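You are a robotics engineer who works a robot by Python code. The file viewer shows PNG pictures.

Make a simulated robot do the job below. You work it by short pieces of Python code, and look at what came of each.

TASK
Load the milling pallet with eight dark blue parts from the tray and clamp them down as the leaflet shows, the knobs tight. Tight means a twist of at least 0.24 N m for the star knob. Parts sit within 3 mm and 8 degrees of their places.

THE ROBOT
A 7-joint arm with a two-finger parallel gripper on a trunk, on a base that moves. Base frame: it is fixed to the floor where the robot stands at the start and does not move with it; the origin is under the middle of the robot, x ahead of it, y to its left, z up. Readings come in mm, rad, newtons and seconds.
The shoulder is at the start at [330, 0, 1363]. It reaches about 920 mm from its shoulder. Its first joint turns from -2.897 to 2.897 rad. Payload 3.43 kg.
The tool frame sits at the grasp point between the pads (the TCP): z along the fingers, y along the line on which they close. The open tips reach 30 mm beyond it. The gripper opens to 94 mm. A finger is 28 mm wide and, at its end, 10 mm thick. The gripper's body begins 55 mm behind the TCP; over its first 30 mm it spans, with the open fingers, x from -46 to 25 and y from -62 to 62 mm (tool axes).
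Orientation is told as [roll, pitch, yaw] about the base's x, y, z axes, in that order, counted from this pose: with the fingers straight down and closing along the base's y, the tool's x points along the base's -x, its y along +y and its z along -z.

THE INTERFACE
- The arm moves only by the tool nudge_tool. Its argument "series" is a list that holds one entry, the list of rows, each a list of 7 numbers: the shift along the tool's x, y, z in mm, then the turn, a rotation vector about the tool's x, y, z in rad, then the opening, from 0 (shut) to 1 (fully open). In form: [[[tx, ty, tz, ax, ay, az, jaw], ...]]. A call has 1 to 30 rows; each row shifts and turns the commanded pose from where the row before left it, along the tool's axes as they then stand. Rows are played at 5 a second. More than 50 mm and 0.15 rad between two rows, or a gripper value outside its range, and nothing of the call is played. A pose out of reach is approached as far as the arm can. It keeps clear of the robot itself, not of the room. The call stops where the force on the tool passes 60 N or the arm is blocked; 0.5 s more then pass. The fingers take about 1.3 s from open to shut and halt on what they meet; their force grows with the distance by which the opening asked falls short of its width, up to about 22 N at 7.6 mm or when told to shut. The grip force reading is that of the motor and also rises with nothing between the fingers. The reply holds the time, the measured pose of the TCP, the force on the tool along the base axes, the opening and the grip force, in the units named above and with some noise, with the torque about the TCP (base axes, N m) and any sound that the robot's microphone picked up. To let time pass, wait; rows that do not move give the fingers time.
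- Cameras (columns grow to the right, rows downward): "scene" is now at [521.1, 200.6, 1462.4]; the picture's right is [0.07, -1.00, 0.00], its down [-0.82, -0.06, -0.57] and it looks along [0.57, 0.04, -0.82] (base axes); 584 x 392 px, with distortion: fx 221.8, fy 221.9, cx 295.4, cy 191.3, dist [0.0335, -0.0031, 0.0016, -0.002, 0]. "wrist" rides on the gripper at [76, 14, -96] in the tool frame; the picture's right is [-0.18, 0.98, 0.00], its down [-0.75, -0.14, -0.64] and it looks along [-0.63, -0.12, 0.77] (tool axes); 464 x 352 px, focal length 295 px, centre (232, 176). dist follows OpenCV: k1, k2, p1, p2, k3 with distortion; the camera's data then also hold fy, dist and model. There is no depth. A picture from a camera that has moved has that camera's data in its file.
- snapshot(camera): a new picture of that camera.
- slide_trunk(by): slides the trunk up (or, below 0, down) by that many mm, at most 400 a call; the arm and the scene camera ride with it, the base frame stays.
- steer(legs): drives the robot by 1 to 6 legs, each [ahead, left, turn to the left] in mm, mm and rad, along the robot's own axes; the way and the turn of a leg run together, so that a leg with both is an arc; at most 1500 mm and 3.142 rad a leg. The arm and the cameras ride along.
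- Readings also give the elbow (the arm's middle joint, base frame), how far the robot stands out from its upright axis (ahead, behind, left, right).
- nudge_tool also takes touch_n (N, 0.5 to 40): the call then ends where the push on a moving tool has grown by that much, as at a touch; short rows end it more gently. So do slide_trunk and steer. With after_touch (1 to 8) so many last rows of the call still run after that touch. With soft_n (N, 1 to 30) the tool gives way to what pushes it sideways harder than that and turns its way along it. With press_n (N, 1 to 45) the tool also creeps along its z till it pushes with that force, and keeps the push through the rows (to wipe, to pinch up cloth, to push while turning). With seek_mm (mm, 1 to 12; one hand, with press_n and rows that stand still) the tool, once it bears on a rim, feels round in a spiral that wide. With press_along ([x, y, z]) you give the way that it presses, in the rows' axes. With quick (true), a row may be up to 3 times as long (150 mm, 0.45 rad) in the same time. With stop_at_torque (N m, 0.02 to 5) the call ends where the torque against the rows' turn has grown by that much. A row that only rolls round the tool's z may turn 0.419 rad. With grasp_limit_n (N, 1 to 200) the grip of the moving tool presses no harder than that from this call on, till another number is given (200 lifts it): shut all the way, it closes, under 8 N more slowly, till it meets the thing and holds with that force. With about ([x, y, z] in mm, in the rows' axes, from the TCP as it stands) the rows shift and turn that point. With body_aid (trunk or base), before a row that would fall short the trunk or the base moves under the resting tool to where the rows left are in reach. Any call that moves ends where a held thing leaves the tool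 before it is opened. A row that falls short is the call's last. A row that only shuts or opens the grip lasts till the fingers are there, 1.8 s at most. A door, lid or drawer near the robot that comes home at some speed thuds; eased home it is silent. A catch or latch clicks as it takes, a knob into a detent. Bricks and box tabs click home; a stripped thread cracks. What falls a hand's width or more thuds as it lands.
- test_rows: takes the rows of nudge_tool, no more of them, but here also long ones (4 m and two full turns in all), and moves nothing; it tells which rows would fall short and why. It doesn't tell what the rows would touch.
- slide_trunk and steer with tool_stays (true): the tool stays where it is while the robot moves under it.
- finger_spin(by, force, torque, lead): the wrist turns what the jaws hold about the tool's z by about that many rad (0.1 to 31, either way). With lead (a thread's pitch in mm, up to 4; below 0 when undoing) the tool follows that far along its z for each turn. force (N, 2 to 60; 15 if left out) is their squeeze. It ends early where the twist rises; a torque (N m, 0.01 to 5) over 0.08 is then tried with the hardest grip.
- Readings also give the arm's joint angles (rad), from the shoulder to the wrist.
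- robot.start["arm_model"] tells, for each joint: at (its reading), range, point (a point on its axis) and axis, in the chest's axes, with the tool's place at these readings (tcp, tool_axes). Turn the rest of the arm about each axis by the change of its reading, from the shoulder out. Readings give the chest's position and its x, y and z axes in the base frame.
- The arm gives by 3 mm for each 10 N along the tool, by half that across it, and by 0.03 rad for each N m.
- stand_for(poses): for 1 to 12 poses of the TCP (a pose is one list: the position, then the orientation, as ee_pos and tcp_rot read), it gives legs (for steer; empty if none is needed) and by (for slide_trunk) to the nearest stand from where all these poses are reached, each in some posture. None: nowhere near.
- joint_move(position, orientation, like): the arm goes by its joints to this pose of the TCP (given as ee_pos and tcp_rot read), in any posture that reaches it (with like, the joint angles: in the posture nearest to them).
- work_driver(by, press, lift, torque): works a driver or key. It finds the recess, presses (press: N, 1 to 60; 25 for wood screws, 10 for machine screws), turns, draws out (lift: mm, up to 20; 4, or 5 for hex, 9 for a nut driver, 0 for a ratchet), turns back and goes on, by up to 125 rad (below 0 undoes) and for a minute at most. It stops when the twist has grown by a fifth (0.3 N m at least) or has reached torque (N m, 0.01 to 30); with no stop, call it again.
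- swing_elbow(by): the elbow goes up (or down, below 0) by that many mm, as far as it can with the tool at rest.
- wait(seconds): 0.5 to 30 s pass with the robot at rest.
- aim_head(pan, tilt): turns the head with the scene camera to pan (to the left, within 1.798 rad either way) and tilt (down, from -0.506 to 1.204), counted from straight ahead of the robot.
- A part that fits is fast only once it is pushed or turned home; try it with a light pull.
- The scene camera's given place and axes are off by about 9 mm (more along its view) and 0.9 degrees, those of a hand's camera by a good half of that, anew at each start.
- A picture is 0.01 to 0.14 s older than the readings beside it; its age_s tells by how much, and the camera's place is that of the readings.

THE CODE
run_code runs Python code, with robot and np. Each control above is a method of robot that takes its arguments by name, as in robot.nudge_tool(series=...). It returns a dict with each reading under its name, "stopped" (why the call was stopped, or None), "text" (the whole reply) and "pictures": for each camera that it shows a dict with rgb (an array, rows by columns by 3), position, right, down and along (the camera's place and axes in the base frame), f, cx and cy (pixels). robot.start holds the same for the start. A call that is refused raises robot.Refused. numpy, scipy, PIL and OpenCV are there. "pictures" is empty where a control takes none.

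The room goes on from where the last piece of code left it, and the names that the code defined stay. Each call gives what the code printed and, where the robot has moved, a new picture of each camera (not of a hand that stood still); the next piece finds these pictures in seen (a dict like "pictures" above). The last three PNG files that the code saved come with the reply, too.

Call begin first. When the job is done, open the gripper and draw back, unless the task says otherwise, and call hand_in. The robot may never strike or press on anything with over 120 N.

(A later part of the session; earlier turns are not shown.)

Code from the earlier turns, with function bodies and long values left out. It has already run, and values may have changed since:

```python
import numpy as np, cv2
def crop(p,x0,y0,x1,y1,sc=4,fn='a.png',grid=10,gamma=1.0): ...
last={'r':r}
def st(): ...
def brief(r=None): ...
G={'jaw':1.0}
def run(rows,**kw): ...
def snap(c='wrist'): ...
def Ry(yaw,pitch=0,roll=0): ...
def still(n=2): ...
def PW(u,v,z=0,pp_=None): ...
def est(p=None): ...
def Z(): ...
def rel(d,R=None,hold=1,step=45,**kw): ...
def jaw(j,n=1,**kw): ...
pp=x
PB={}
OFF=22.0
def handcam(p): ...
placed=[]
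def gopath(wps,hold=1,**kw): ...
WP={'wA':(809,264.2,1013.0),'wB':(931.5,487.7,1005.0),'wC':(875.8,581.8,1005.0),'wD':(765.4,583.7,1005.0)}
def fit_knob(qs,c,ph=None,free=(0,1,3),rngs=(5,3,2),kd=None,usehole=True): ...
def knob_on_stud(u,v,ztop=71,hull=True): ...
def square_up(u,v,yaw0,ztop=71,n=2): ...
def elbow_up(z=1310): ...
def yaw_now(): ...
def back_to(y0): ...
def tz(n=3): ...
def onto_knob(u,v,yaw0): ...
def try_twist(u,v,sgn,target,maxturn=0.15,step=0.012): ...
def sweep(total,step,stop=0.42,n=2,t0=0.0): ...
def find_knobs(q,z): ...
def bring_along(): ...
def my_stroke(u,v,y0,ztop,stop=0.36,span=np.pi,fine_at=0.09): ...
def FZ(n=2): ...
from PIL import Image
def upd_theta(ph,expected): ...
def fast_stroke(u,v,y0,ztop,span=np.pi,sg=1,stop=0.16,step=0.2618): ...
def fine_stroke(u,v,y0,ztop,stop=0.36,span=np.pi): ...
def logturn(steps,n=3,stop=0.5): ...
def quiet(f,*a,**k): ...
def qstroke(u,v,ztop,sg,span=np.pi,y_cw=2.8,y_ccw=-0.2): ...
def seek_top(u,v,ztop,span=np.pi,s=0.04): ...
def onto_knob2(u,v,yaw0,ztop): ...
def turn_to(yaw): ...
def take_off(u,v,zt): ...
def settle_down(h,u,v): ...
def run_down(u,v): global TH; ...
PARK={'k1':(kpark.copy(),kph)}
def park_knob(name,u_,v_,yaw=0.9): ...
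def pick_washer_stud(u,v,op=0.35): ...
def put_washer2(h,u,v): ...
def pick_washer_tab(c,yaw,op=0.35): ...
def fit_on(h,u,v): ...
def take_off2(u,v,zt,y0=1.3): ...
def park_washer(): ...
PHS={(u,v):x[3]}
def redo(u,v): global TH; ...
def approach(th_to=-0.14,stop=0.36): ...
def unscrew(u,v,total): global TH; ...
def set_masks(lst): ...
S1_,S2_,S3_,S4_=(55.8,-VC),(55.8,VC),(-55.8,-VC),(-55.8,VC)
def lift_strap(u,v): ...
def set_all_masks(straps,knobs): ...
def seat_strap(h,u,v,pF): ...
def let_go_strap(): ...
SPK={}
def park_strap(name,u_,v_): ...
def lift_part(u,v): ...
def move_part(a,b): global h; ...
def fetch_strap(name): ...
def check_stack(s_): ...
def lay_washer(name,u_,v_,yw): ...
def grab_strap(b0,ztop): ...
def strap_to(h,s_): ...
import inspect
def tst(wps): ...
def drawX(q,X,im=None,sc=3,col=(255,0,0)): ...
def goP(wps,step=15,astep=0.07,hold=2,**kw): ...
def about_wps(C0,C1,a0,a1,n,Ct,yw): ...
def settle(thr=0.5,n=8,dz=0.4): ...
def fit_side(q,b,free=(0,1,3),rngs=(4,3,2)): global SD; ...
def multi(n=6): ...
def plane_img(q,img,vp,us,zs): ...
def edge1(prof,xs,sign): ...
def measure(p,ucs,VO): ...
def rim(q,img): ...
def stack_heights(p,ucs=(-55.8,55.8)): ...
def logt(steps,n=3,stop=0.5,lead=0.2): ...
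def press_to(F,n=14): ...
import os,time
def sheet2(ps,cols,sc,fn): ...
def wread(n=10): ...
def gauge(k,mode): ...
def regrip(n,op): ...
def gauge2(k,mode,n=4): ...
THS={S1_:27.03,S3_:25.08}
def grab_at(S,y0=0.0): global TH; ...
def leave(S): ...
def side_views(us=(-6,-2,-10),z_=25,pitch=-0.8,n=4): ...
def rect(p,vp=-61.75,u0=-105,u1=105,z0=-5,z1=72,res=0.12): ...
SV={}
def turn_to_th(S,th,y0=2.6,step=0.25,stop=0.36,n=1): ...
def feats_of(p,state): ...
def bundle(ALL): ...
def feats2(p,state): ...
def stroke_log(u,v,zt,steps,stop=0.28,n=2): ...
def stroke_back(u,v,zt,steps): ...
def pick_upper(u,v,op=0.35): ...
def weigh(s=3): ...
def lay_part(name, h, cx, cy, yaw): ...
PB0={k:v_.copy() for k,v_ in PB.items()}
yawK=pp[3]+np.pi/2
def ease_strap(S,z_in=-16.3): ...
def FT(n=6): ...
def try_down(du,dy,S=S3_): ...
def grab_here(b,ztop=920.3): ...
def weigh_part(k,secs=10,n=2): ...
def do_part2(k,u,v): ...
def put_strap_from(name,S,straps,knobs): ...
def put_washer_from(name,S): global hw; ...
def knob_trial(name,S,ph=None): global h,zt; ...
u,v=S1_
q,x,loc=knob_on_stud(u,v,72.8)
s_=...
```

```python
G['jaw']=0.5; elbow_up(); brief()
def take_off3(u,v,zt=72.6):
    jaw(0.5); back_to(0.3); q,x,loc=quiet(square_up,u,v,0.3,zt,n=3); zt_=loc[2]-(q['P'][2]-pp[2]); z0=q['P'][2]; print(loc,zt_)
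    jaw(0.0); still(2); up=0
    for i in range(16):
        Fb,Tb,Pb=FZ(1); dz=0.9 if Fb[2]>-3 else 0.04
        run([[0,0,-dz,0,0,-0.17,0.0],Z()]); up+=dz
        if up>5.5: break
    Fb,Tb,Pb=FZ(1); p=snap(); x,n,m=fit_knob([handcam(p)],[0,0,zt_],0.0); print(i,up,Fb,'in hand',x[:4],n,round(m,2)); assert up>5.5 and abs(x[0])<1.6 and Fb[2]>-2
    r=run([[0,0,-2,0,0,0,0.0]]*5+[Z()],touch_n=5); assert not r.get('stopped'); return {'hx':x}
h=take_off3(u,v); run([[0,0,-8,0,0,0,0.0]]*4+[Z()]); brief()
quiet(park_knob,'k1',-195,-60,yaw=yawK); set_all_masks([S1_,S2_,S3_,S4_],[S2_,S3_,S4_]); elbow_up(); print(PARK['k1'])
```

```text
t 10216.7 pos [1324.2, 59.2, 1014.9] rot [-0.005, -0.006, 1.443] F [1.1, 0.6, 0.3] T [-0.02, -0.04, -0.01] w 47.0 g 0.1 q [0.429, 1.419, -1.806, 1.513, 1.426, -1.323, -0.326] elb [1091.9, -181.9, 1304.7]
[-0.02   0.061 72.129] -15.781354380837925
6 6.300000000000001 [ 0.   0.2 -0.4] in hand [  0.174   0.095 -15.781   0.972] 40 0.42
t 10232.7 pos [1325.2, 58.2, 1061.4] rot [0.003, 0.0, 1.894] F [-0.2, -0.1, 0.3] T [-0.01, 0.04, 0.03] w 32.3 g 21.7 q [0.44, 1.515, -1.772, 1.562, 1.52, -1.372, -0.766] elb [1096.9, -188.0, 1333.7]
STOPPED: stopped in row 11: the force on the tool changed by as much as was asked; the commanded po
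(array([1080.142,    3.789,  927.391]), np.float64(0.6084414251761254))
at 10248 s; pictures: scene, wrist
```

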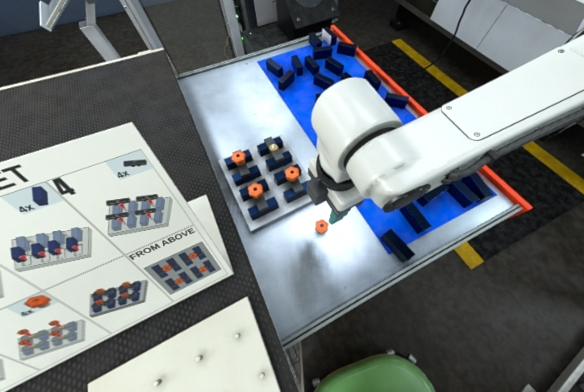

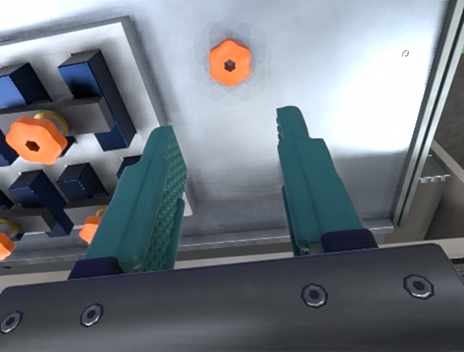

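```python
exec(s_.replace(",force=22",""))
h=quiet(unscrew,*S3_,27.10); quiet(park_knob,'k4',-195,0,yaw=yawK); set_all_masks([S1_,S2_,S3_,S4_],[S2_,S4_]); elbow_up(); print(PARK['k4'])
SV['bare']=side_views(us=(-56,-30,-6,-2,20,50),n=3)
with np.errstate(all='ignore'): ALL2=[('bare',)+feats_of(p,'bare') for p in SV['bare']]
ALL2=[(s__,q,[f for f in fs if np.isfinite(f[2]) and np.isfinite(f[4]) and 'knob' not in f[0]]) for s__,q,fs in ALL2]
B2,so=bundle(ALL2); print({k:np.round(v_,2).tolist() for k,v_ in B2.items()})
Image.fromarray(np.vstack([rect(SV['bare'][i]) for i in(0,2,5)])).save('a.png')
```

```text
STOPPED: it has come off its thread and is still held
STOPPED: stopped in row 12: the force on the tool changed by as much as was asked; the commanded po
(array([1068.144,   58.637,  927.391]), np.float64(0.7149504930401128))
{'bare Nwbot': [37.94, 5.0, 0.07], 'bare Nwtop': [41.71, 6.0, 0.08], 'bare Xwbot': [38.08, 5.0, 0.04], 'bare Xwtop': [41.79, 5.0, 0.07], 'bare part0': [25.0, 3.0, 0.36], 'bare part1': [25.42, 5.0, 0.02], 'bare part2': [25.51, 5.0, 0.03], 'bare part3': [25.3, 3.0, 0.16], 'pb0': [0.59, 4.0, 0.01], 'pb1': [0.58, 4.0, 0.01], 'pb2': [0.6, 4.0, 0.0], 'pb3': [0.62, 3.0, 0.04], 'pl0': [-99.63, 4.0, 0.03], 'pl1': [-38.44, 5.0, 0.02], 'pl2': [13.93, 5.0, 0.02], 'pl3': [74.87, 3.0, 0.04], 'pr0': [-76.18, 3.0, 0.03], 'pr1': [-14.84, 5.0, 0.04], 'pr2': [37.49, 4.0, 0.07], 'pr3': [99.26, 5.0, 0.03], 'rail': [78.84, 38.0, 0.02], 'rim': [0.14, 58.0, 0.05]}
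at 10389 s; pictures: scene, wrist, a.png
```

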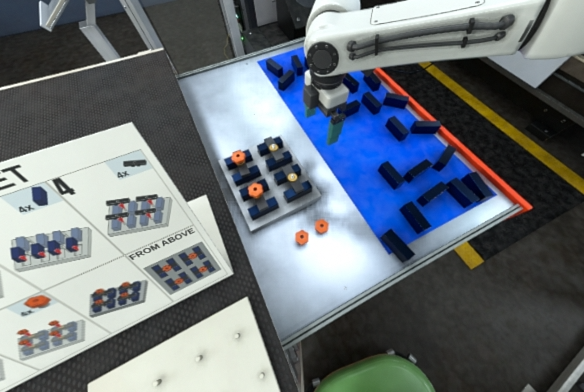

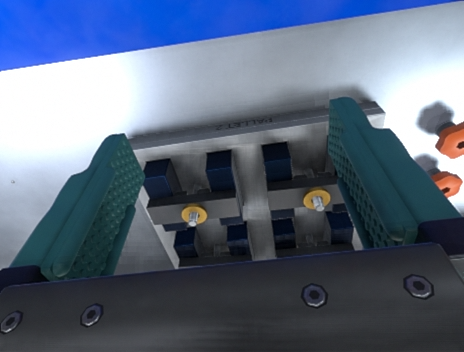

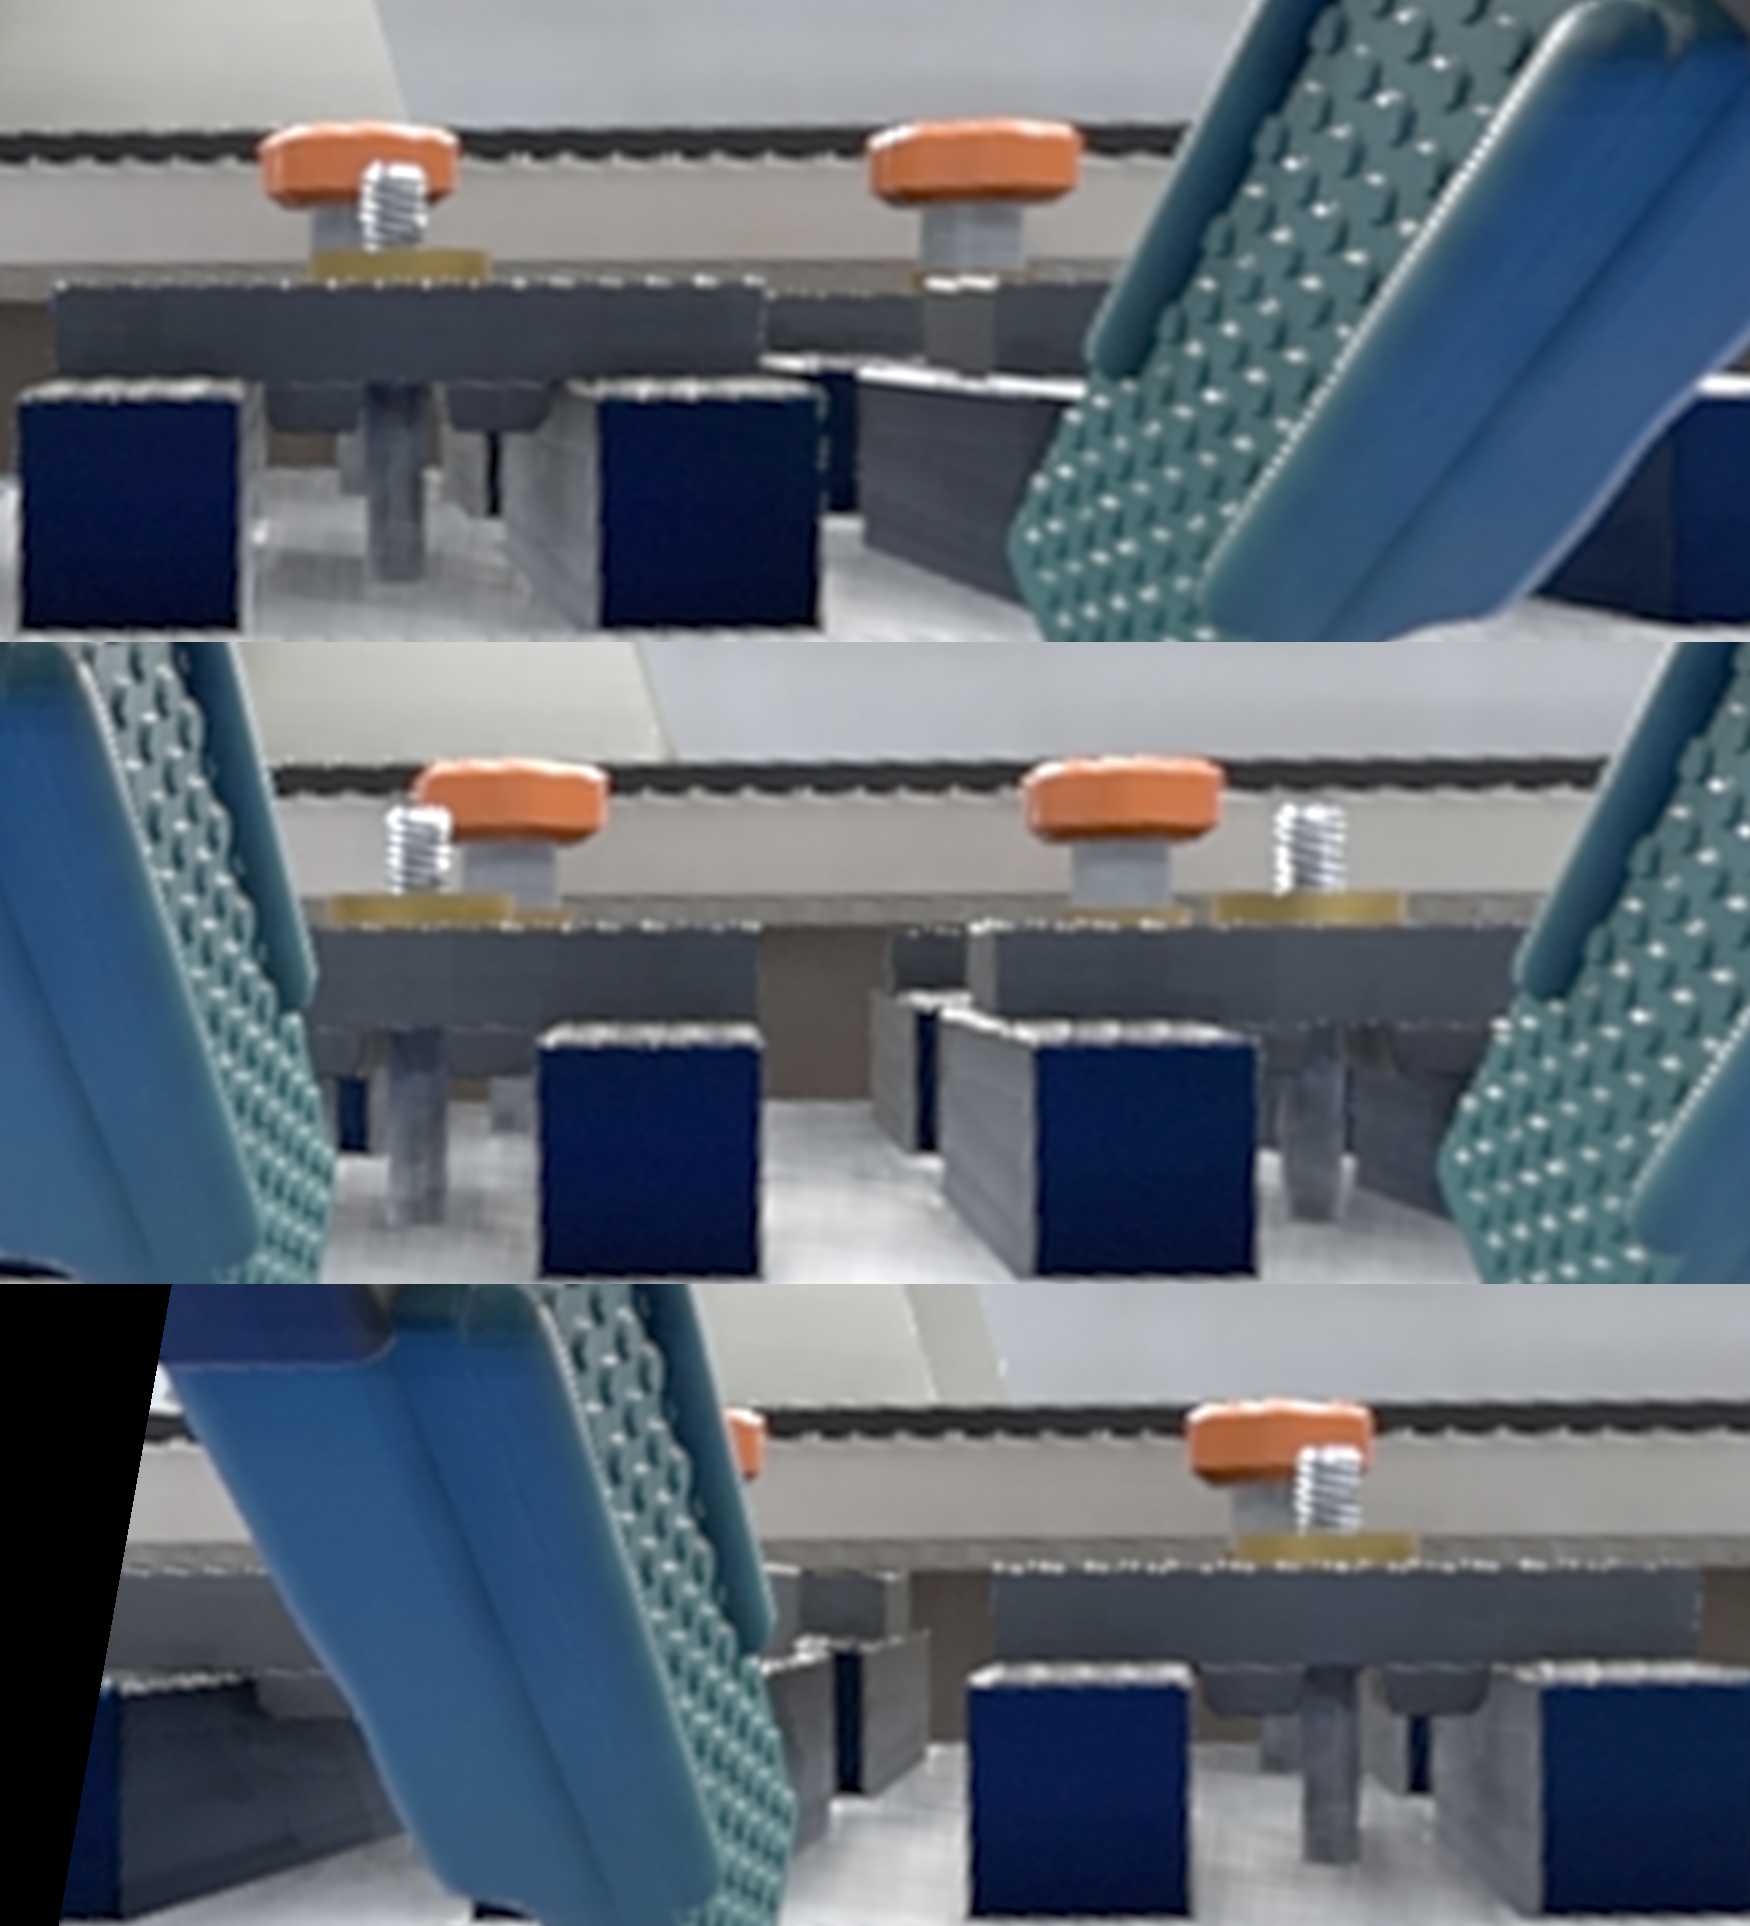

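```python
def open_rest(S,wname,wu,sname,suv,straps):
    hw=quiet(pick_washer_stud,*S); rel([0,0,22],step=10,hold=0); quiet(lay_washer,wname,wu,-150,yawK); print(wname,np.round(WP[wname],1))
    hs=quiet(lift_strap3,*S); set_all_masks(straps,[S2_,S4_]); quiet(park_strap,sname,*suv); print(sname,SPK[sname],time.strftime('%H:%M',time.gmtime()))
open_rest(S1_,'w2',100,'s1',(-60,-150),[S2_,S3_,S4_])
open_rest(S3_,'w1',40,'s3',(-190,-140),[S2_,S4_])
```

```text
STOPPED: stopped in row 8: the force on the tool changed by as much as was asked; the commanded pos
STOPPED: stopped in row 10: the force on the tool changed by as much as was asked; the commanded po
w2 [1388.   -30.5  904.2]
STOPPED: stopped in row 15: the force on the tool changed by as much as was asked; the commanded po
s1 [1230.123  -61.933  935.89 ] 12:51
STOPPED: stopped in row 8: the force on the tool changed by as much as was asked; the commanded pos
STOPPED: stopped in row 11: the force on the tool changed by as much as was asked; the commanded po
w1 [1328.8  -40.4  904.2]
STOPPED: stopped in row 15: the force on the tool changed by as much as was asked; the commanded po
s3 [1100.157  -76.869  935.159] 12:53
at 10503 s; pictures: scene, wrist
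```

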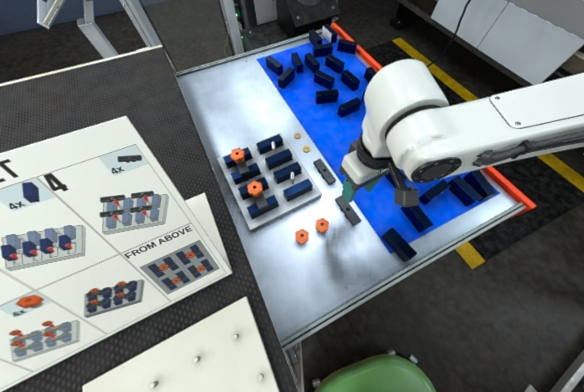

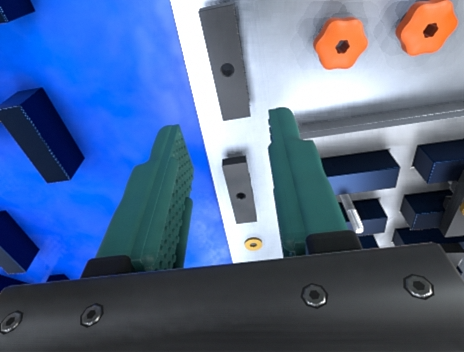

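```python
print(PB0['H']); gopath([(PW(25.9,-100,120),yawK)],hold=0); elbow_up()
h=quiet(lift_part,25.9,-49.9); print(h['tl'],h['w']); lay_part('H3',h,PB0['H'][0],PB0['H'][1],0.63)
gopath([(np.r_[est()[0][:2],1045],yaw_now()),(PW(-85.8,-100,120),yawK)],hold=0); elbow_up()
ok=move_part((-85.8,-49.9),(25.9,-49.9)); print(placed)
```

```text
[1364.797 -254.706  937.791    0.634   72.837   23.615   32.281]
[-0.894  0.927 34.637] 23.4
STOPPED: stopped in row 8: the force on the tool changed by as much as was asked; the commanded pos
H3 laid [1365.081 -252.948  947.49 ] [0.3 1.2 3.8]
 tool [ 0.254  0.598 63.494] 61 0.28
 grip 23.7 [0.9, 0.0, 0.0]
 gripped at [-0.84  -0.091 34.787]
in hand [21.719  0.531 -9.087  0.008] 12 0.36
 high [-1.113  1.293 75.035] 89 0.24 [-0.276  1.377 -0.471]
 low [ 0.638 -0.107  7.215] 0.0007 56 0.12 [ 0.24   0.945 -0.823]
 low [0.017 0.526 4.036] 0.0015 55 0.14 [-0.055  0.779 -0.931]
 low [-0.219 -0.308  4.387] 0.0008 55 0.13 [ 0.284  0.364 -1.289]
STOPPED: stopped in row 9: the force on the tool changed by as much as was asked; the commanded pos
 end [-0.857 -1.054 -8.505] 0.0015 42 0.14 [-0.6, -0.3, -0.7]
placed True
[(85.8, 49.9), (25.9, 49.9), (-25.9, 49.9), (-85.8, 49.9), (85.8, -49.9), (-25.9, -49.9), (25.9, -49.9)]
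at 10556 s; pictures: scene, wrist
```

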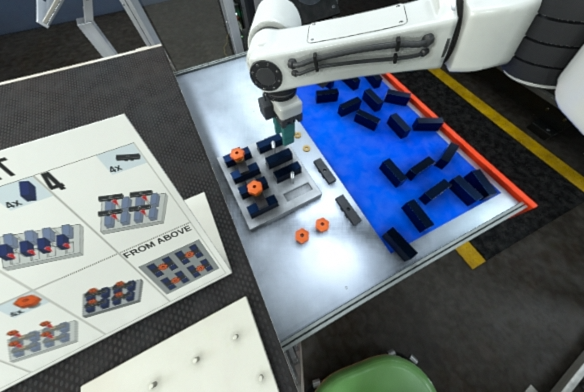

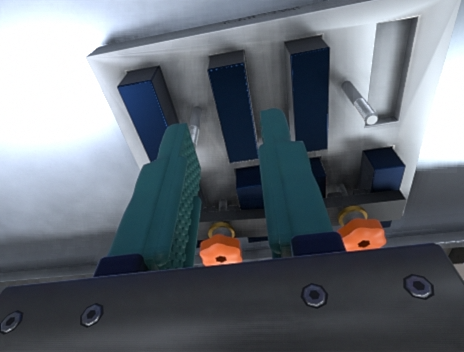

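```python
put_strap_from('s1',S1_,[S1_,S2_,S4_],[S2_,S4_]); put_washer_from('w2',S1_)
```

```text
[1229.29   -61.315  920.3      0.204] 34 0.10969599281844528
[1229.299  -61.212  920.3      0.208] 36 0.17 [  0.674  -0.238 -19.601]
in hand [  0.763   0.134 -14.716   0.004] 22 0.34
STOPPED: stopped in row 15: the force on the tool changed by as much as was asked; the commanded po
strap [ 0.328  0.589 37.804]
STOPPED: stopped in row 9: the force on the tool changed by as much as was asked; the commanded pos
STOPPED: stopped in row 12: the force on the tool changed by as much as was asked; the commanded po
washer True
at 10613 s; pictures: scene, wrist, a.png
```

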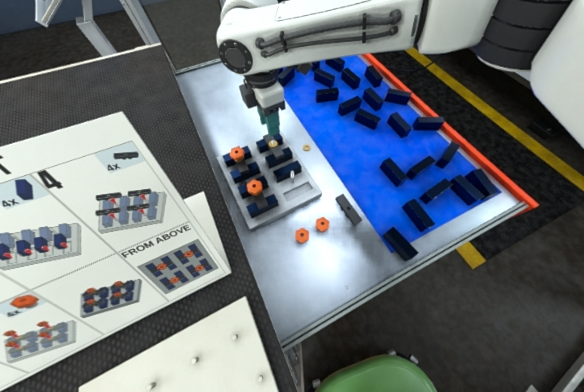

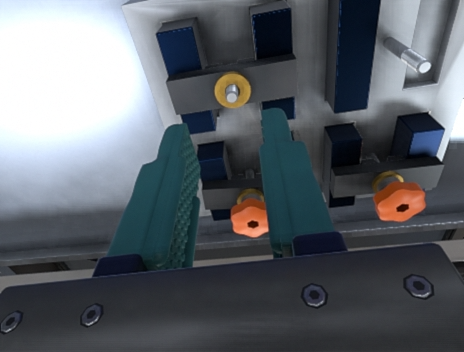

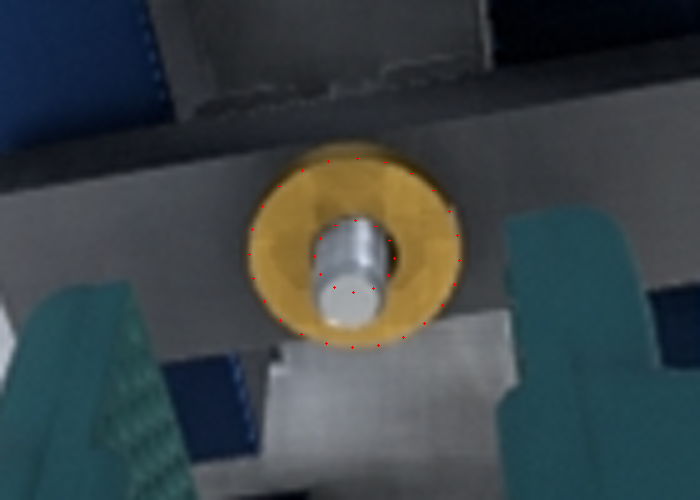

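```python
lg=knob_trial('k1',S1_)
```

```text
STOPPED: stopped in row 9: the force on the tool changed by as much as was asked; the commanded pos
True
knob top [-0.083 -0.107 68.209] bottom 41.71 phase 0.817 63 0.39 | tool [-0.565 -0.054 84.031] yaw 2.889 68 0.24
knob top [-0.046 -0.065 68.092] bottom 41.59 phase 0.811 63 0.38 | tool [ 0.397  0.992 84.136] yaw 2.913 68 0.24
  24.14:0.08 24.20:0.08 24.26:0.11 24.32:0.08 24.38:0.08 24.44:0.08 24.50:0.07 24.56:0.08 24.62:0.04 24.74:0.09 24.80:0.16 24.83:0.17 24.86:0.16 24.89:0.17 24.92:0.25 24.95:0.24 24.98:0.26 25.01:0.28 25.04:0.33 25.07:0.34 25.10:0.38
  side 1.9 Fz -0.1
{'ph0': np.float64(0.742612271485722), 'th': np.float64(25.096681131384404)} 1.838 13:05
at 10744 s; pictures: scene, wrist
```

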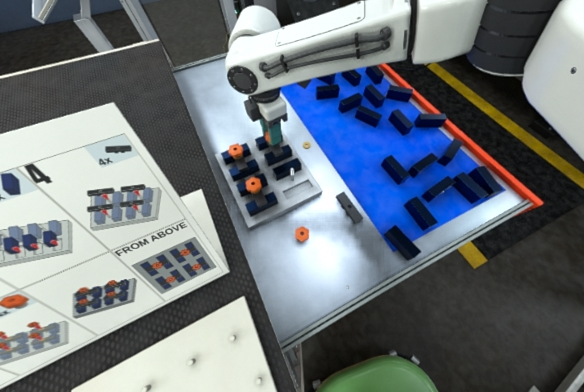

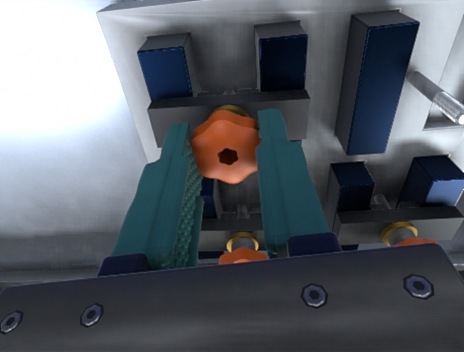

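```python
t=tz(4); print('held',t); leave(S1_); set_all_masks([S1_,S2_,S4_],[S1_,S2_,S4_])
P_,_=est(); q,x,loc=quiet(onto_knob2,*S4_,0.0,67.3); PHS[S4_]=x[3]; THS[S4_]=27.05; TH={'ph0':x[3]+27.05,'th':27.05}; y_ref=yaw_now(); print(loc,y_ref)
jaw(0.0); still(2); th_now=lambda: 27.05-(yaw_now()-y_ref)
def go_th(th,step=0.12):
    d=th-th_now(); n=max(1,int(np.ceil(abs(d)/step))); run([[0,0,0.2*d/n,0,0,d/n,0.0]]*n+[Z()])
for T_ in(0.08,0.13,0.18,0.24,0.32):
    go_th(23.95); still(2); t0=tz(2); th0=th_now()
    r=robot.nudge_tool(series=[[[0,0,0.02,0,0,0.1,0.0]]*29],stop_at_torque=T_); last['r']=r
    print(T_,'from',round(th0,2),round(t0,2),'stopped' if r.get('stopped') else 'ran through','at',round(th_now(),2),'T',r['ft_torque'][2],'w',r['width'],(r.get('stopped') or '')[:60])
```

```text
held 0.37
left at 25.058 top 67.73
[ 0.071  0.152 67.936] -0.043999999999999984
0.08 from 23.95 -0.02 stopped at 24.07 T -0.06 w 30.3 stopped in row 3: the torque grew by the amount asked; the c
0.13 from 23.95 -0.02 stopped at 24.79 T -0.06 w 30.3 stopped in row 9: the torque grew by the amount asked; the c
0.18 from 23.95 0.05 stopped at 25.6 T -0.1 w 30.3 stopped in row 18: the torque grew by the amount asked; the 
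0.24 from 23.95 0.02 stopped at 26.11 T -0.12 w 30.3 stopped in row 23: the torque grew by the amount asked; the 
0.32 from 23.94 -0.02 stopped at 26.46 T -0.13 w 30.3 stopped in row 26: the torque grew by the amount asked; the 
at 10806 s; pictures: scene, wrist
```

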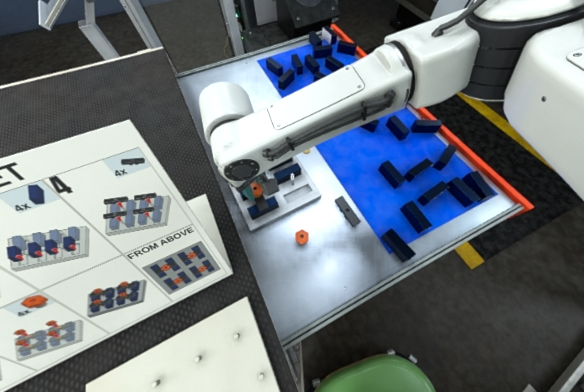

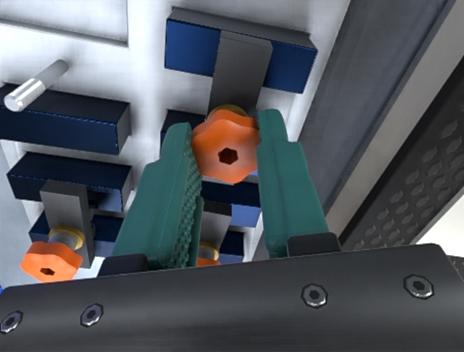

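```python
brief(); print(th_now())
TH['th']=th_now(); lg=logt([0.1]*4+[0.02]*16,n=1,stop=0.34); print(th_now(),yaw_now())
for T_ in(0.2,0.28):
    still(2); run([[0,0,0,0,0,-0.02,0.0],Z(),Z()]); t0=tz(2); th0=th_now()
    r=robot.nudge_tool(series=[[[0,0,-0.02,0,0,-0.1,0.0]]*8],stop_at_torque=T_); last['r']=r
    print(T_,'back from',round(th0,2),round(t0,2),'stopped' if r.get('stopped') else 'ran through','at',round(th_now(),2),'T',r['ft_torque'][2],'w',r['width'])
    go_th(26.85,step=0.08); TH['th']=th_now(); lg=logt([0.02]*20,n=1,stop=0.34)
print(tz(4))
```

```text
t 10805.7 pos [1195.8, 135.4, 1006.9] rot [0.004, 0.0, 0.549] F [-1.7, -1.3, 0.6] T [-0.03, -0.02, -0.13] w 30.3 g 22.0 q [0.41, 1.464, -1.923, 1.937, 1.337, -1.279, 1.025] elb [1097.0, -183.4, 1316.3]
26.457
  26.56:0.14(1) 26.66:0.20(1) 26.76:0.18(1) 26.86:0.23(1) 26.88:0.21(1) 26.90:0.20(1) 26.92:0.25(0) 26.94:0.22(0) 26.96:0.12(0) 26.98:0.20(1) 27.00:0.22(0) 27.02:0.20(-1) 27.04:0.23(-3) 27.06:0.26(-4) 27.08:0.22(0) 27.10:0.18(0) 27.12:0.21(0) 27.14:0.25(-1) 27.16:0.60(0)
  side 1.8 w 30.4
27.128 -0.122
0.2 back from 27.13 0.02 stopped at 27.1 T 0.27 w 30.4
  26.89:0.17(1) 26.91:0.22(1) 26.93:0.13(3) 26.95:0.21(4) 26.97:0.21(3) 26.99:0.25(3) 27.01:0.21(4) 27.03:0.24(1) 27.05:0.20(1) 27.07:0.22(2) 27.09:0.29(0) 27.11:0.23(2) 27.13:0.23(4) 27.15:0.63(3)
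  side 1.3 w 30.4
0.28 back from 27.12 0.09 stopped at 27.07 T 0.26 w 30.4
  26.89:0.22(0) 26.91:0.22(2) 26.93:0.21(1) 26.95:0.14(-2) 26.97:0.24(1) 26.99:0.20(-2) 27.01:0.15(0) 27.03:0.24(-4) 27.05:0.22(-2) 27.07:0.21(-1) 27.09:0.23(0) 27.11:0.22(-1) 27.13:0.27(0) 27.15:0.57(0)
  side 1.4 w 30.2
0.5425
at 10855 s; pictures: scene, wrist
```

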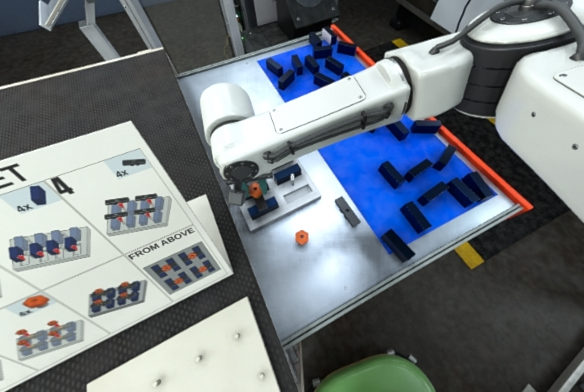

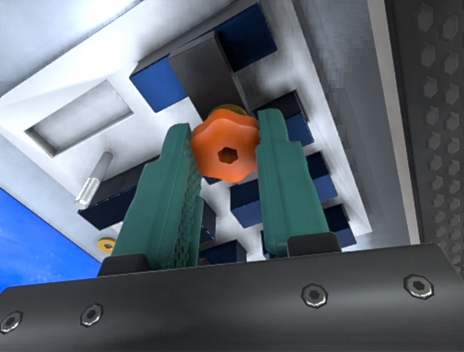

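```python
leave(S4_)
P_,_=est(); gopath([(np.r_[P_[:2],max(P_[2],1050)],yaw_now()),(PW(-60,-150,128),0.2)],hold=0); elbow_up()
print(PB['F'][:4]); im,ok=do_part2('F',-85.8,-49.9); print(ok); assert ok
G['jaw']=0.9; gopath([(PW(-55,-55,115),pp[3]),(PW(-55,-55,105),pp[3])],hold=3); p=snap(); crop(p,60,0,400,260,4,'a.png',grid=0,gamma=0.7)
```

```text
left at 27.098 top 67.95
[1162.02  -235.7    938.5      0.192]
part F [1162.511 -235.353  938.5      0.196] 32 0.44 corr [ 0.609 -2.881] 0.009085845195235198
grip 23.7 21.9 [-0.3, 0.2, 2.1] [1140.098 -240.775  947.454]
t 10869.5 pos [1141.2, -241.1, 1036.0] rot [0.002, 0.001, 0.195] F [0.1, 0.0, -1.3] T [0.02, 0.06, 0.0] w 23.7 g 21.9 q [1.333, 1.583, -1.953, 2.183, 1.354, -1.253, 0.681] elb [864.3, -417.1, 1351.9]
in hand [23.506 -0.111 -9.704  0.008] 7 0.05
 high [-1.098  2.265 73.376] 57 0.19 [0.74  0.781 0.172]
 low [ 1.145 -2.679  6.698] 0.0021 28 0.19 [ 0.581 -0.049 -0.406]
 low [-1.59   0.435  4.219] -0.0023 30 0.2 [-0.113  0.152 -0.697]
 low [1.384 0.237 3.239] -0.0025 28 0.18 [ 0.854  0.284 -0.836]
STOPPED: stopped in row 5: the force on the tool changed by as much as was asked; the commanded pos
 end [ 0.564  0.424 -1.846] -0.0022 24 0.17 [-0.8, 0.1, -2.2]
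NOTE: the tool went since the first touch: [-0.5, -0.9, -0.1]
 seek [ -0.47   -0.669 -10.088] 0.0131 26 0.14 [3.2, 1.6, 6.7] [ 1.265 -0.486 -0.522] head pan, tilt: [-0.3, 1.1]
True
at 10904 s; pictures: scene, wrist, a.png
```

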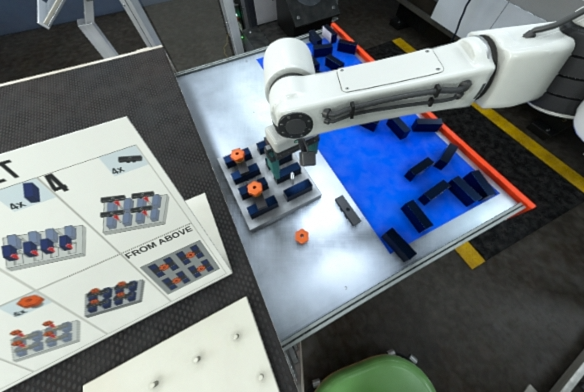

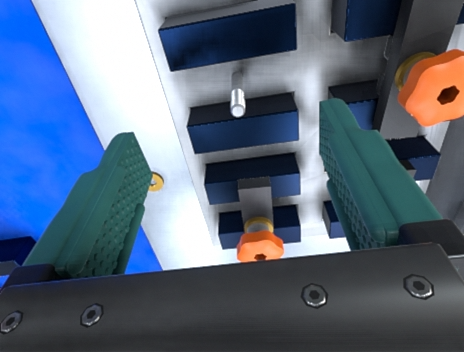

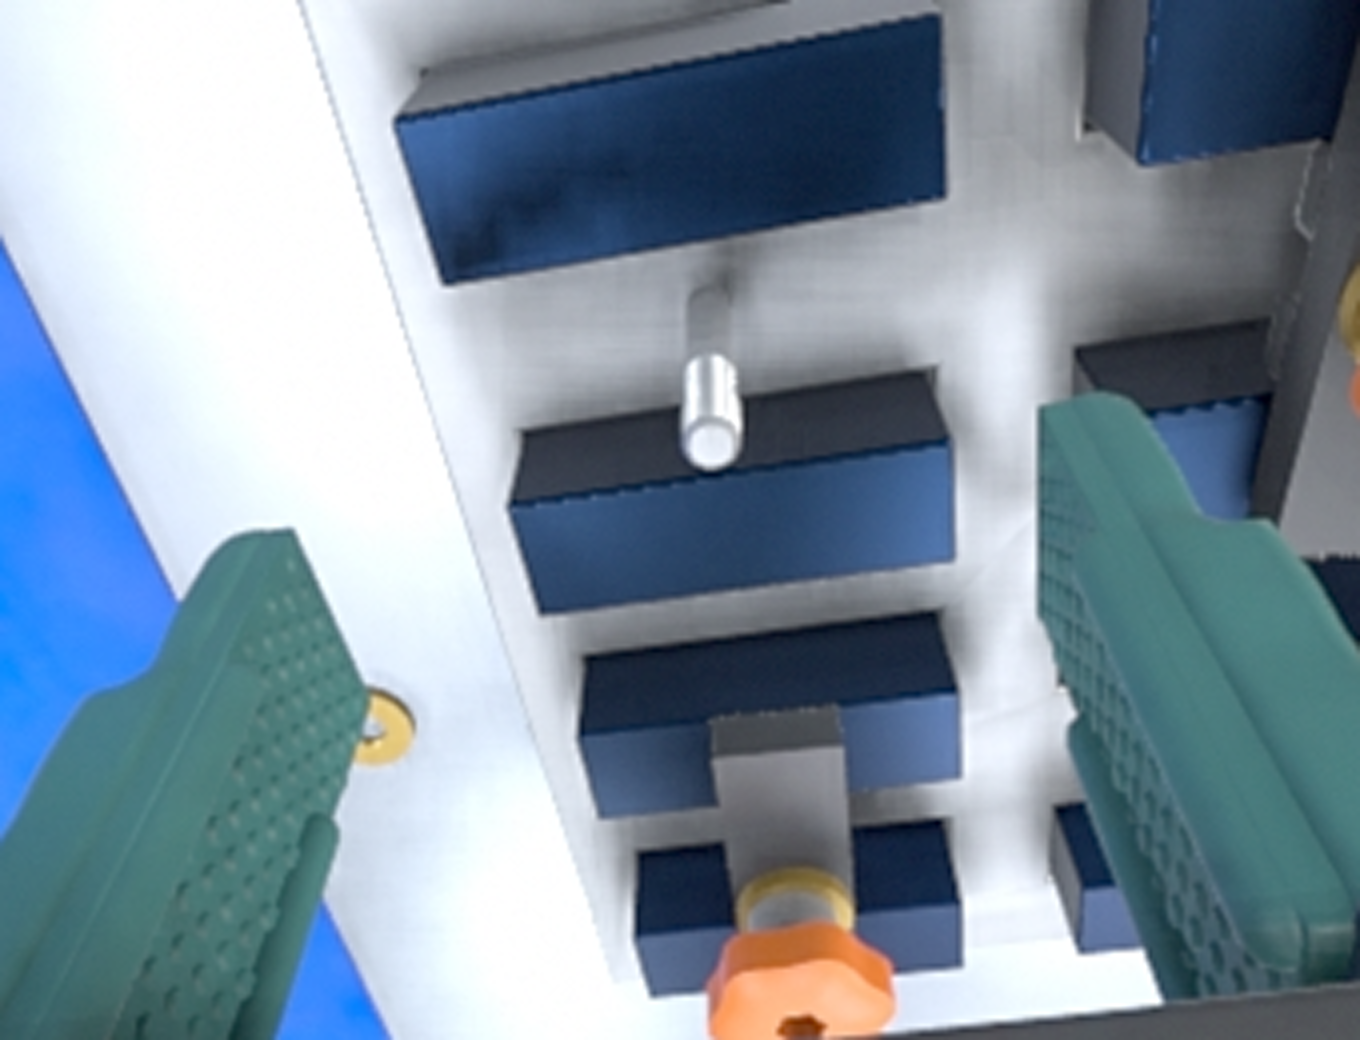

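```python
put_strap_from('s3',S3_,[S1_,S2_,S3_,S4_],[S1_,S2_,S4_]); put_washer_from('w1',S3_)
```

```text
[1099.87   -76.138  920.3      0.211] 35 0.16558104463573753
[1099.747  -76.748  920.3      0.211] 36 0.17 [ -0.784   0.418 -20.498]
in hand [  0.346   0.293 -14.78    0.004] 16 0.19
STOPPED: stopped in row 6: the force on the tool changed by as much as was asked; the commanded pos
STOPPED: stopped in row 7: the force on the tool changed by as much as was asked; the commanded pos
STOPPED: stopped in row 2: the force on the tool changed by as much as was asked; the commanded pos
STOPPED: stopped in row 3: the force on the tool changed by as much as was asked; the commanded pos
STOPPED: stopped in row 3: the force on the tool changed by as much as was asked; the commanded pos
STOPPED: stopped in row 3: the force on the tool changed by as much as was asked; the commanded pos
strap [-0.478  0.128 39.924]
STOPPED: stopped in row 10: the force on the tool changed by as much as was asked; the commanded po
STOPPED: stopped in row 4: the force on the tool changed by as much as was asked; the commanded pos
STOPPED: stopped in row 12: the force on the tool changed by as much as was asked; the commanded po
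washer True
at 10975 s; pictures: scene, wrist, a.png
```

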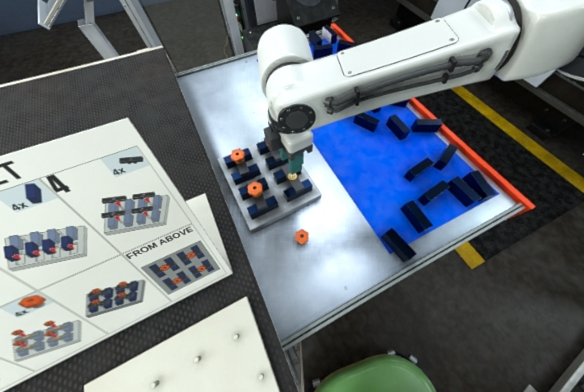

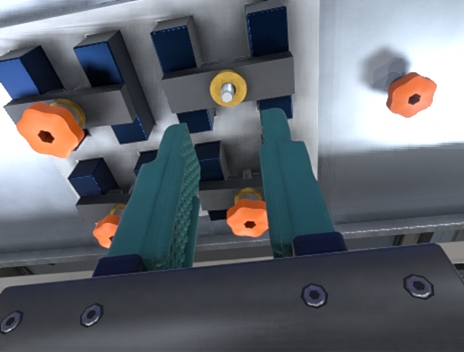

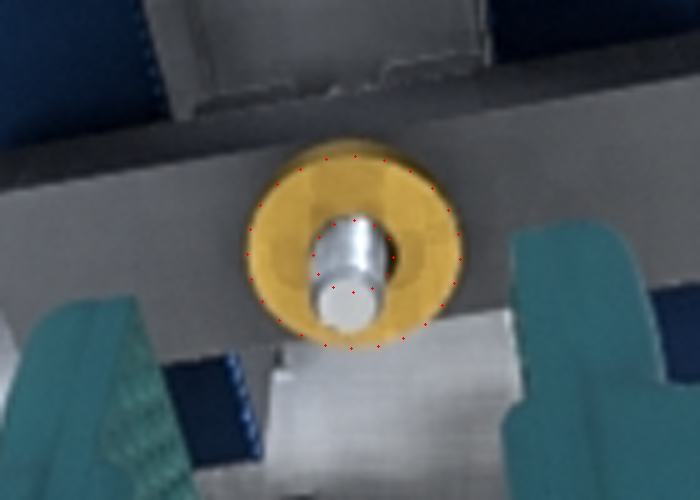

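```python
elbow_up(); SV['chk']=side_views(us=(-56,),n=2)
Image.fromarray(np.vstack([rect(SV['chk'][0]),rect(SV['bare'][0])])[:,:1100]).save('a.png')
```

```text
at 10985 s; pictures: scene, wrist, a.png
```

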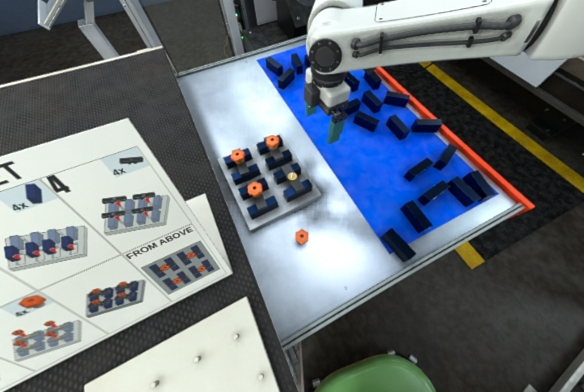

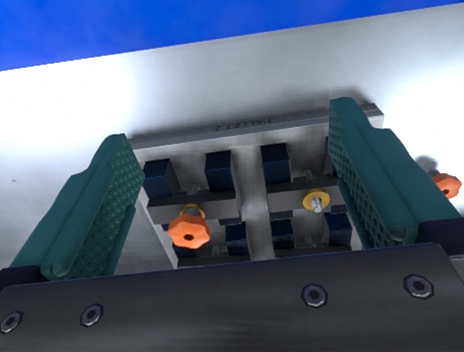

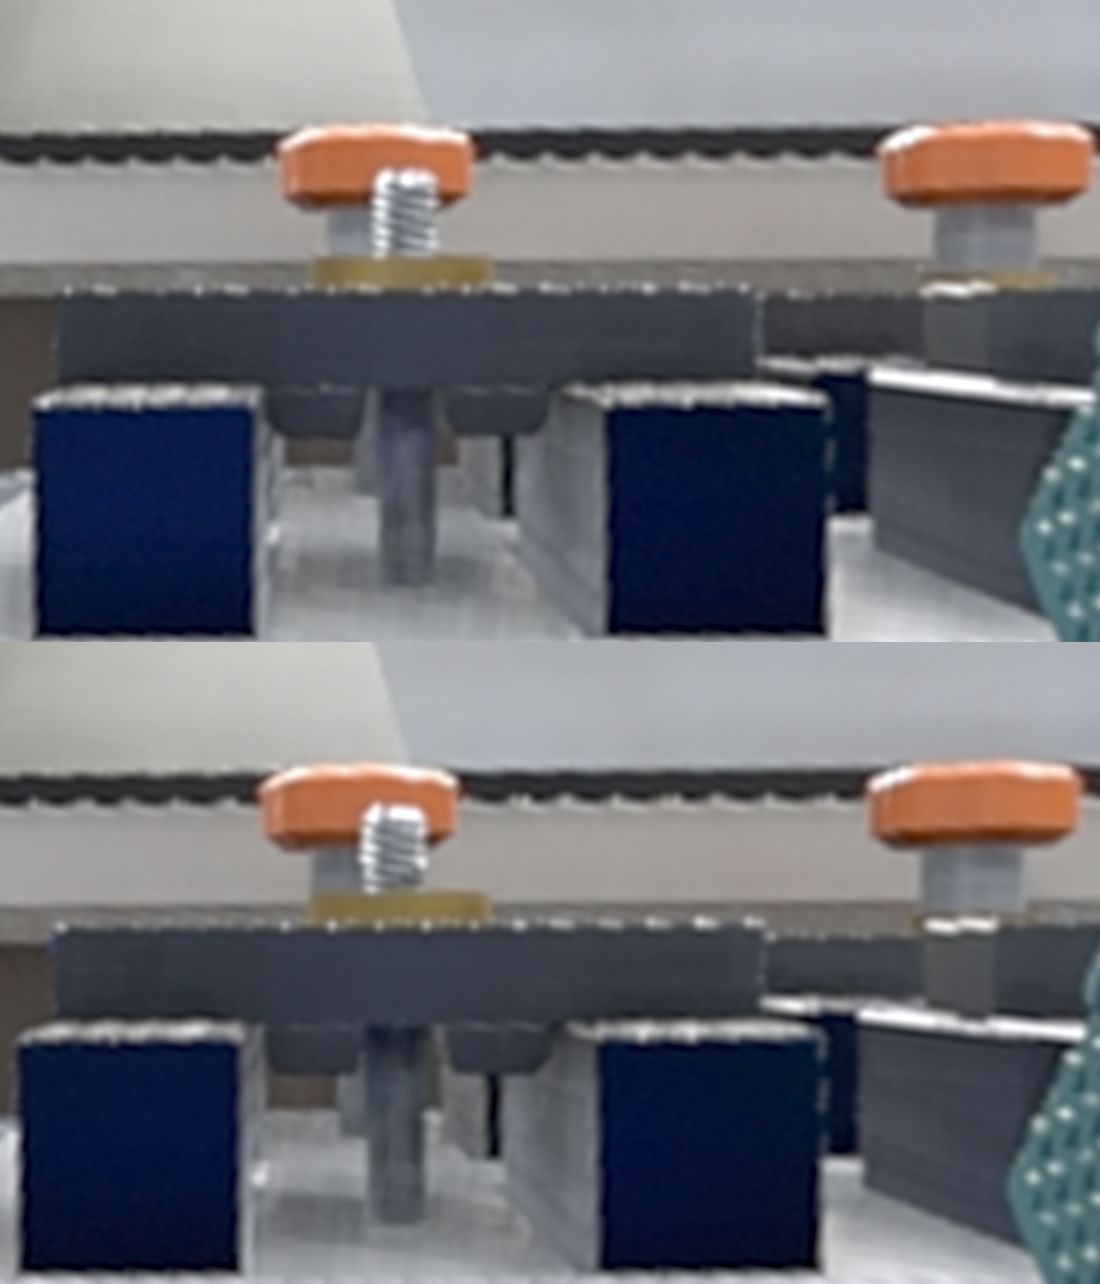

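```python
def finish_knob(S,lg):
    if lg[-1,1]<0.3:
        n=int(max(0,(26.9-TH['th']))//0.12)
        if yaw_now()-(27.2-TH['th'])<-0.45: jaw(0.5); back_to(2.0); q,x,loc=quiet(square_up,S[0],S[1],2.0,67.5,n=2); upd_theta(x[3],TH['th']); jaw(0.0); still(1)
        lg=logt([0.12]*n+[0.02]*30,n=1,stop=0.40)
    print('held',round(tz(4),2),st()['width']); leave(S)
lg=knob_trial('k4',S3_); finish_knob(S3_,lg); set_all_masks([S1_,S2_,S3_,S4_],[S1_,S2_,S3_,S4_])
```

```text
STOPPED: stopped in row 7: the force on the tool changed by as much as was asked; the commanded pos
True
knob top [-0.065 -0.14  69.036] bottom 42.54 phase 1.024 62 0.36 | tool [ 0.232  0.803 85.164] yaw 3.095 25 0.11
knob top [-0.108 -0.24  68.945] bottom 42.45 phase 1.038 62 0.51 | tool [-0.685  0.012 84.815] yaw 3.121 22 0.15
  23.90:0.04 24.02:0.08 24.08:0.04 24.20:0.05 24.32:0.00 24.44:0.05 24.56:0.05 24.68:0.05 24.80:0.09 24.86:0.07 24.92:0.06 25.04:0.07 25.10:0.07 25.16:0.07 25.22:0.09 25.28:0.08
  side 2.3 Fz 0.0
{'ph0': np.float64(0.7340617372324191), 'th': np.float64(25.281998159578873)} 1.619 13:53
  25.40:0.09(0) 25.52:0.13(0) 25.64:0.12(1) 25.76:0.13(0) 25.88:0.14(0) 26.00:0.16(0) 26.12:0.13(0) 26.24:0.19(0) 26.36:0.21(0) 26.48:0.17(-1) 26.60:0.22(0) 26.72:0.23(0) 26.84:0.26(1) 26.86:0.21(0) 26.88:0.24(0) 26.90:0.20(0) 26.92:0.23(0) 26.94:0.22(0) 26.96:0.24(0) 26.98:0.23(0) 27.00:0.44(0)
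  side 3.6 w 30.4
held 0.42 30.4
left at 26.98 top 67.45
at 11142 s; pictures: scene, wrist
```

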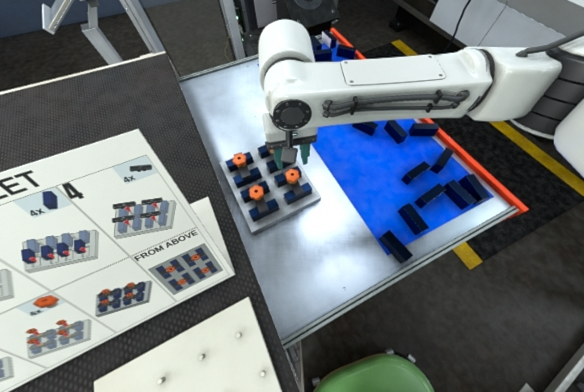

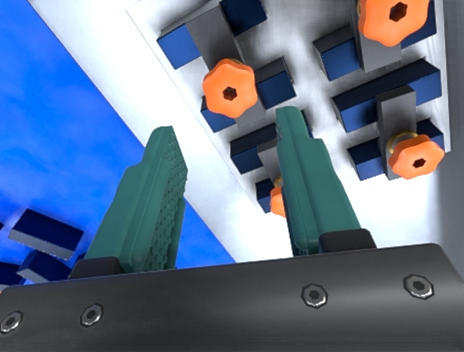

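```python
h=quiet(unscrew,*S1_,25.06); quiet(park_knob,'k1',-195,-60,yaw=yawK); set_all_masks([S1_,S2_,S3_,S4_],[S2_,S3_,S4_]); elbow_up(); print(PARK['k1'],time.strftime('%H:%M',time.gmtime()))
hw=quiet(pick_washer_stud,*S1_); rel([0,0,22],step=10,hold=0); quiet(lay_washer,'w2',100,-150,yawK); print(np.round(WP['w2'],1))
hs=quiet(lift_strap3,*S1_); set_all_masks([S2_,S3_,S4_],[S2_,S3_,S4_]); quiet(park_strap,'s1',-60,-150); print(SPK['s1'],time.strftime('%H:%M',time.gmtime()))
for yk in(3.06,-0.08):
    Pg=np.r_[PB0['K'][:2],0]+OFF*Ry(yk)[:,0]
    tst([(PW(25.9,-72,118),Ry(yawK)),(np.r_[1350,-70,1040],Ry(yk)),(np.r_[Pg[:2],1000],Ry(yk)),(np.r_[Pg[:2],945],Ry(yk))])
```

```text
STOPPED: it has come off its thread and is still held
STOPPED: stopped in row 10: the force on the tool changed by as much as was asked; the commanded po
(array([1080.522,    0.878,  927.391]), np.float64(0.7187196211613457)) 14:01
STOPPED: stopped in row 8: the force on the tool changed by as much as was asked; the commanded pos
STOPPED: stopped in row 10: the force on the tool changed by as much as was asked; the commanded po
[1387.5  -29.6  904.2]
STOPPED: stopped in row 3: the force on the tool changed by as much as was asked; the commanded pos
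STOPPED: stopped in row 3: the force on the tool changed by as much as was asked; the commanded pos
STOPPED: stopped in row 3: the force on the tool changed by as much as was asked; the commanded pos
STOPPED: stopped in row 10: the force on the tool changed by as much as was asked; the commanded po
STOPPED: stopped in row 4: the force on the tool changed by as much as was asked; the commanded pos
STOPPED: stopped in row 15: the force on the tool changed by as much as was asked; the commanded po
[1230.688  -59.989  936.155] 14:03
8 would fall short: row 7, 8 (row 7: the arm is stretched; short by 5.0 mm and 0.0 rad; the last pose is in reach with the trunk moved by -100.0 mm; with body_aid the robot looks for a place from which the rows are in reach)
9 every row is in reach
at 11328 s; pictures: scene, wrist
```

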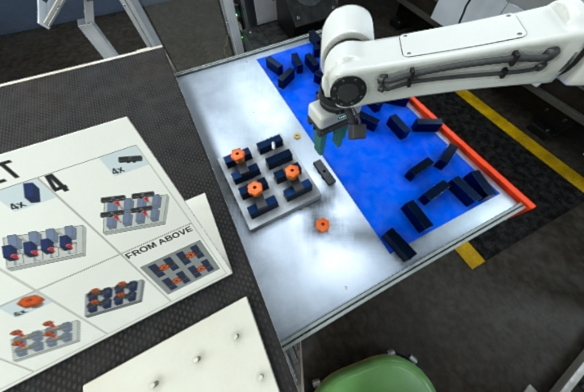

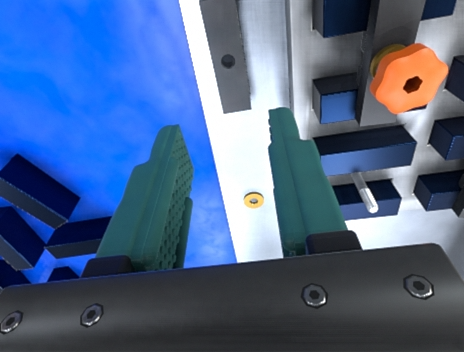

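```python
import time
gopath([(PW(85.8,-100,120),yawK)]); elbow_up()
h=quiet(lift_part,85.8,-49.9); print(st()['width'],h['Pgrasp'])
lay_part('G3',h,*PB0['G'][:2],0.64)
```

```text
23.5 [  0.      0.    945.453]
STOPPED: stopped in row 8: the force on the tool changed by as much as was asked; the commanded pos
G3 laid [1269.017 -281.348  946.356] [-0.9  0.1  3.5]
at 11359 s; pictures: scene, wrist
```

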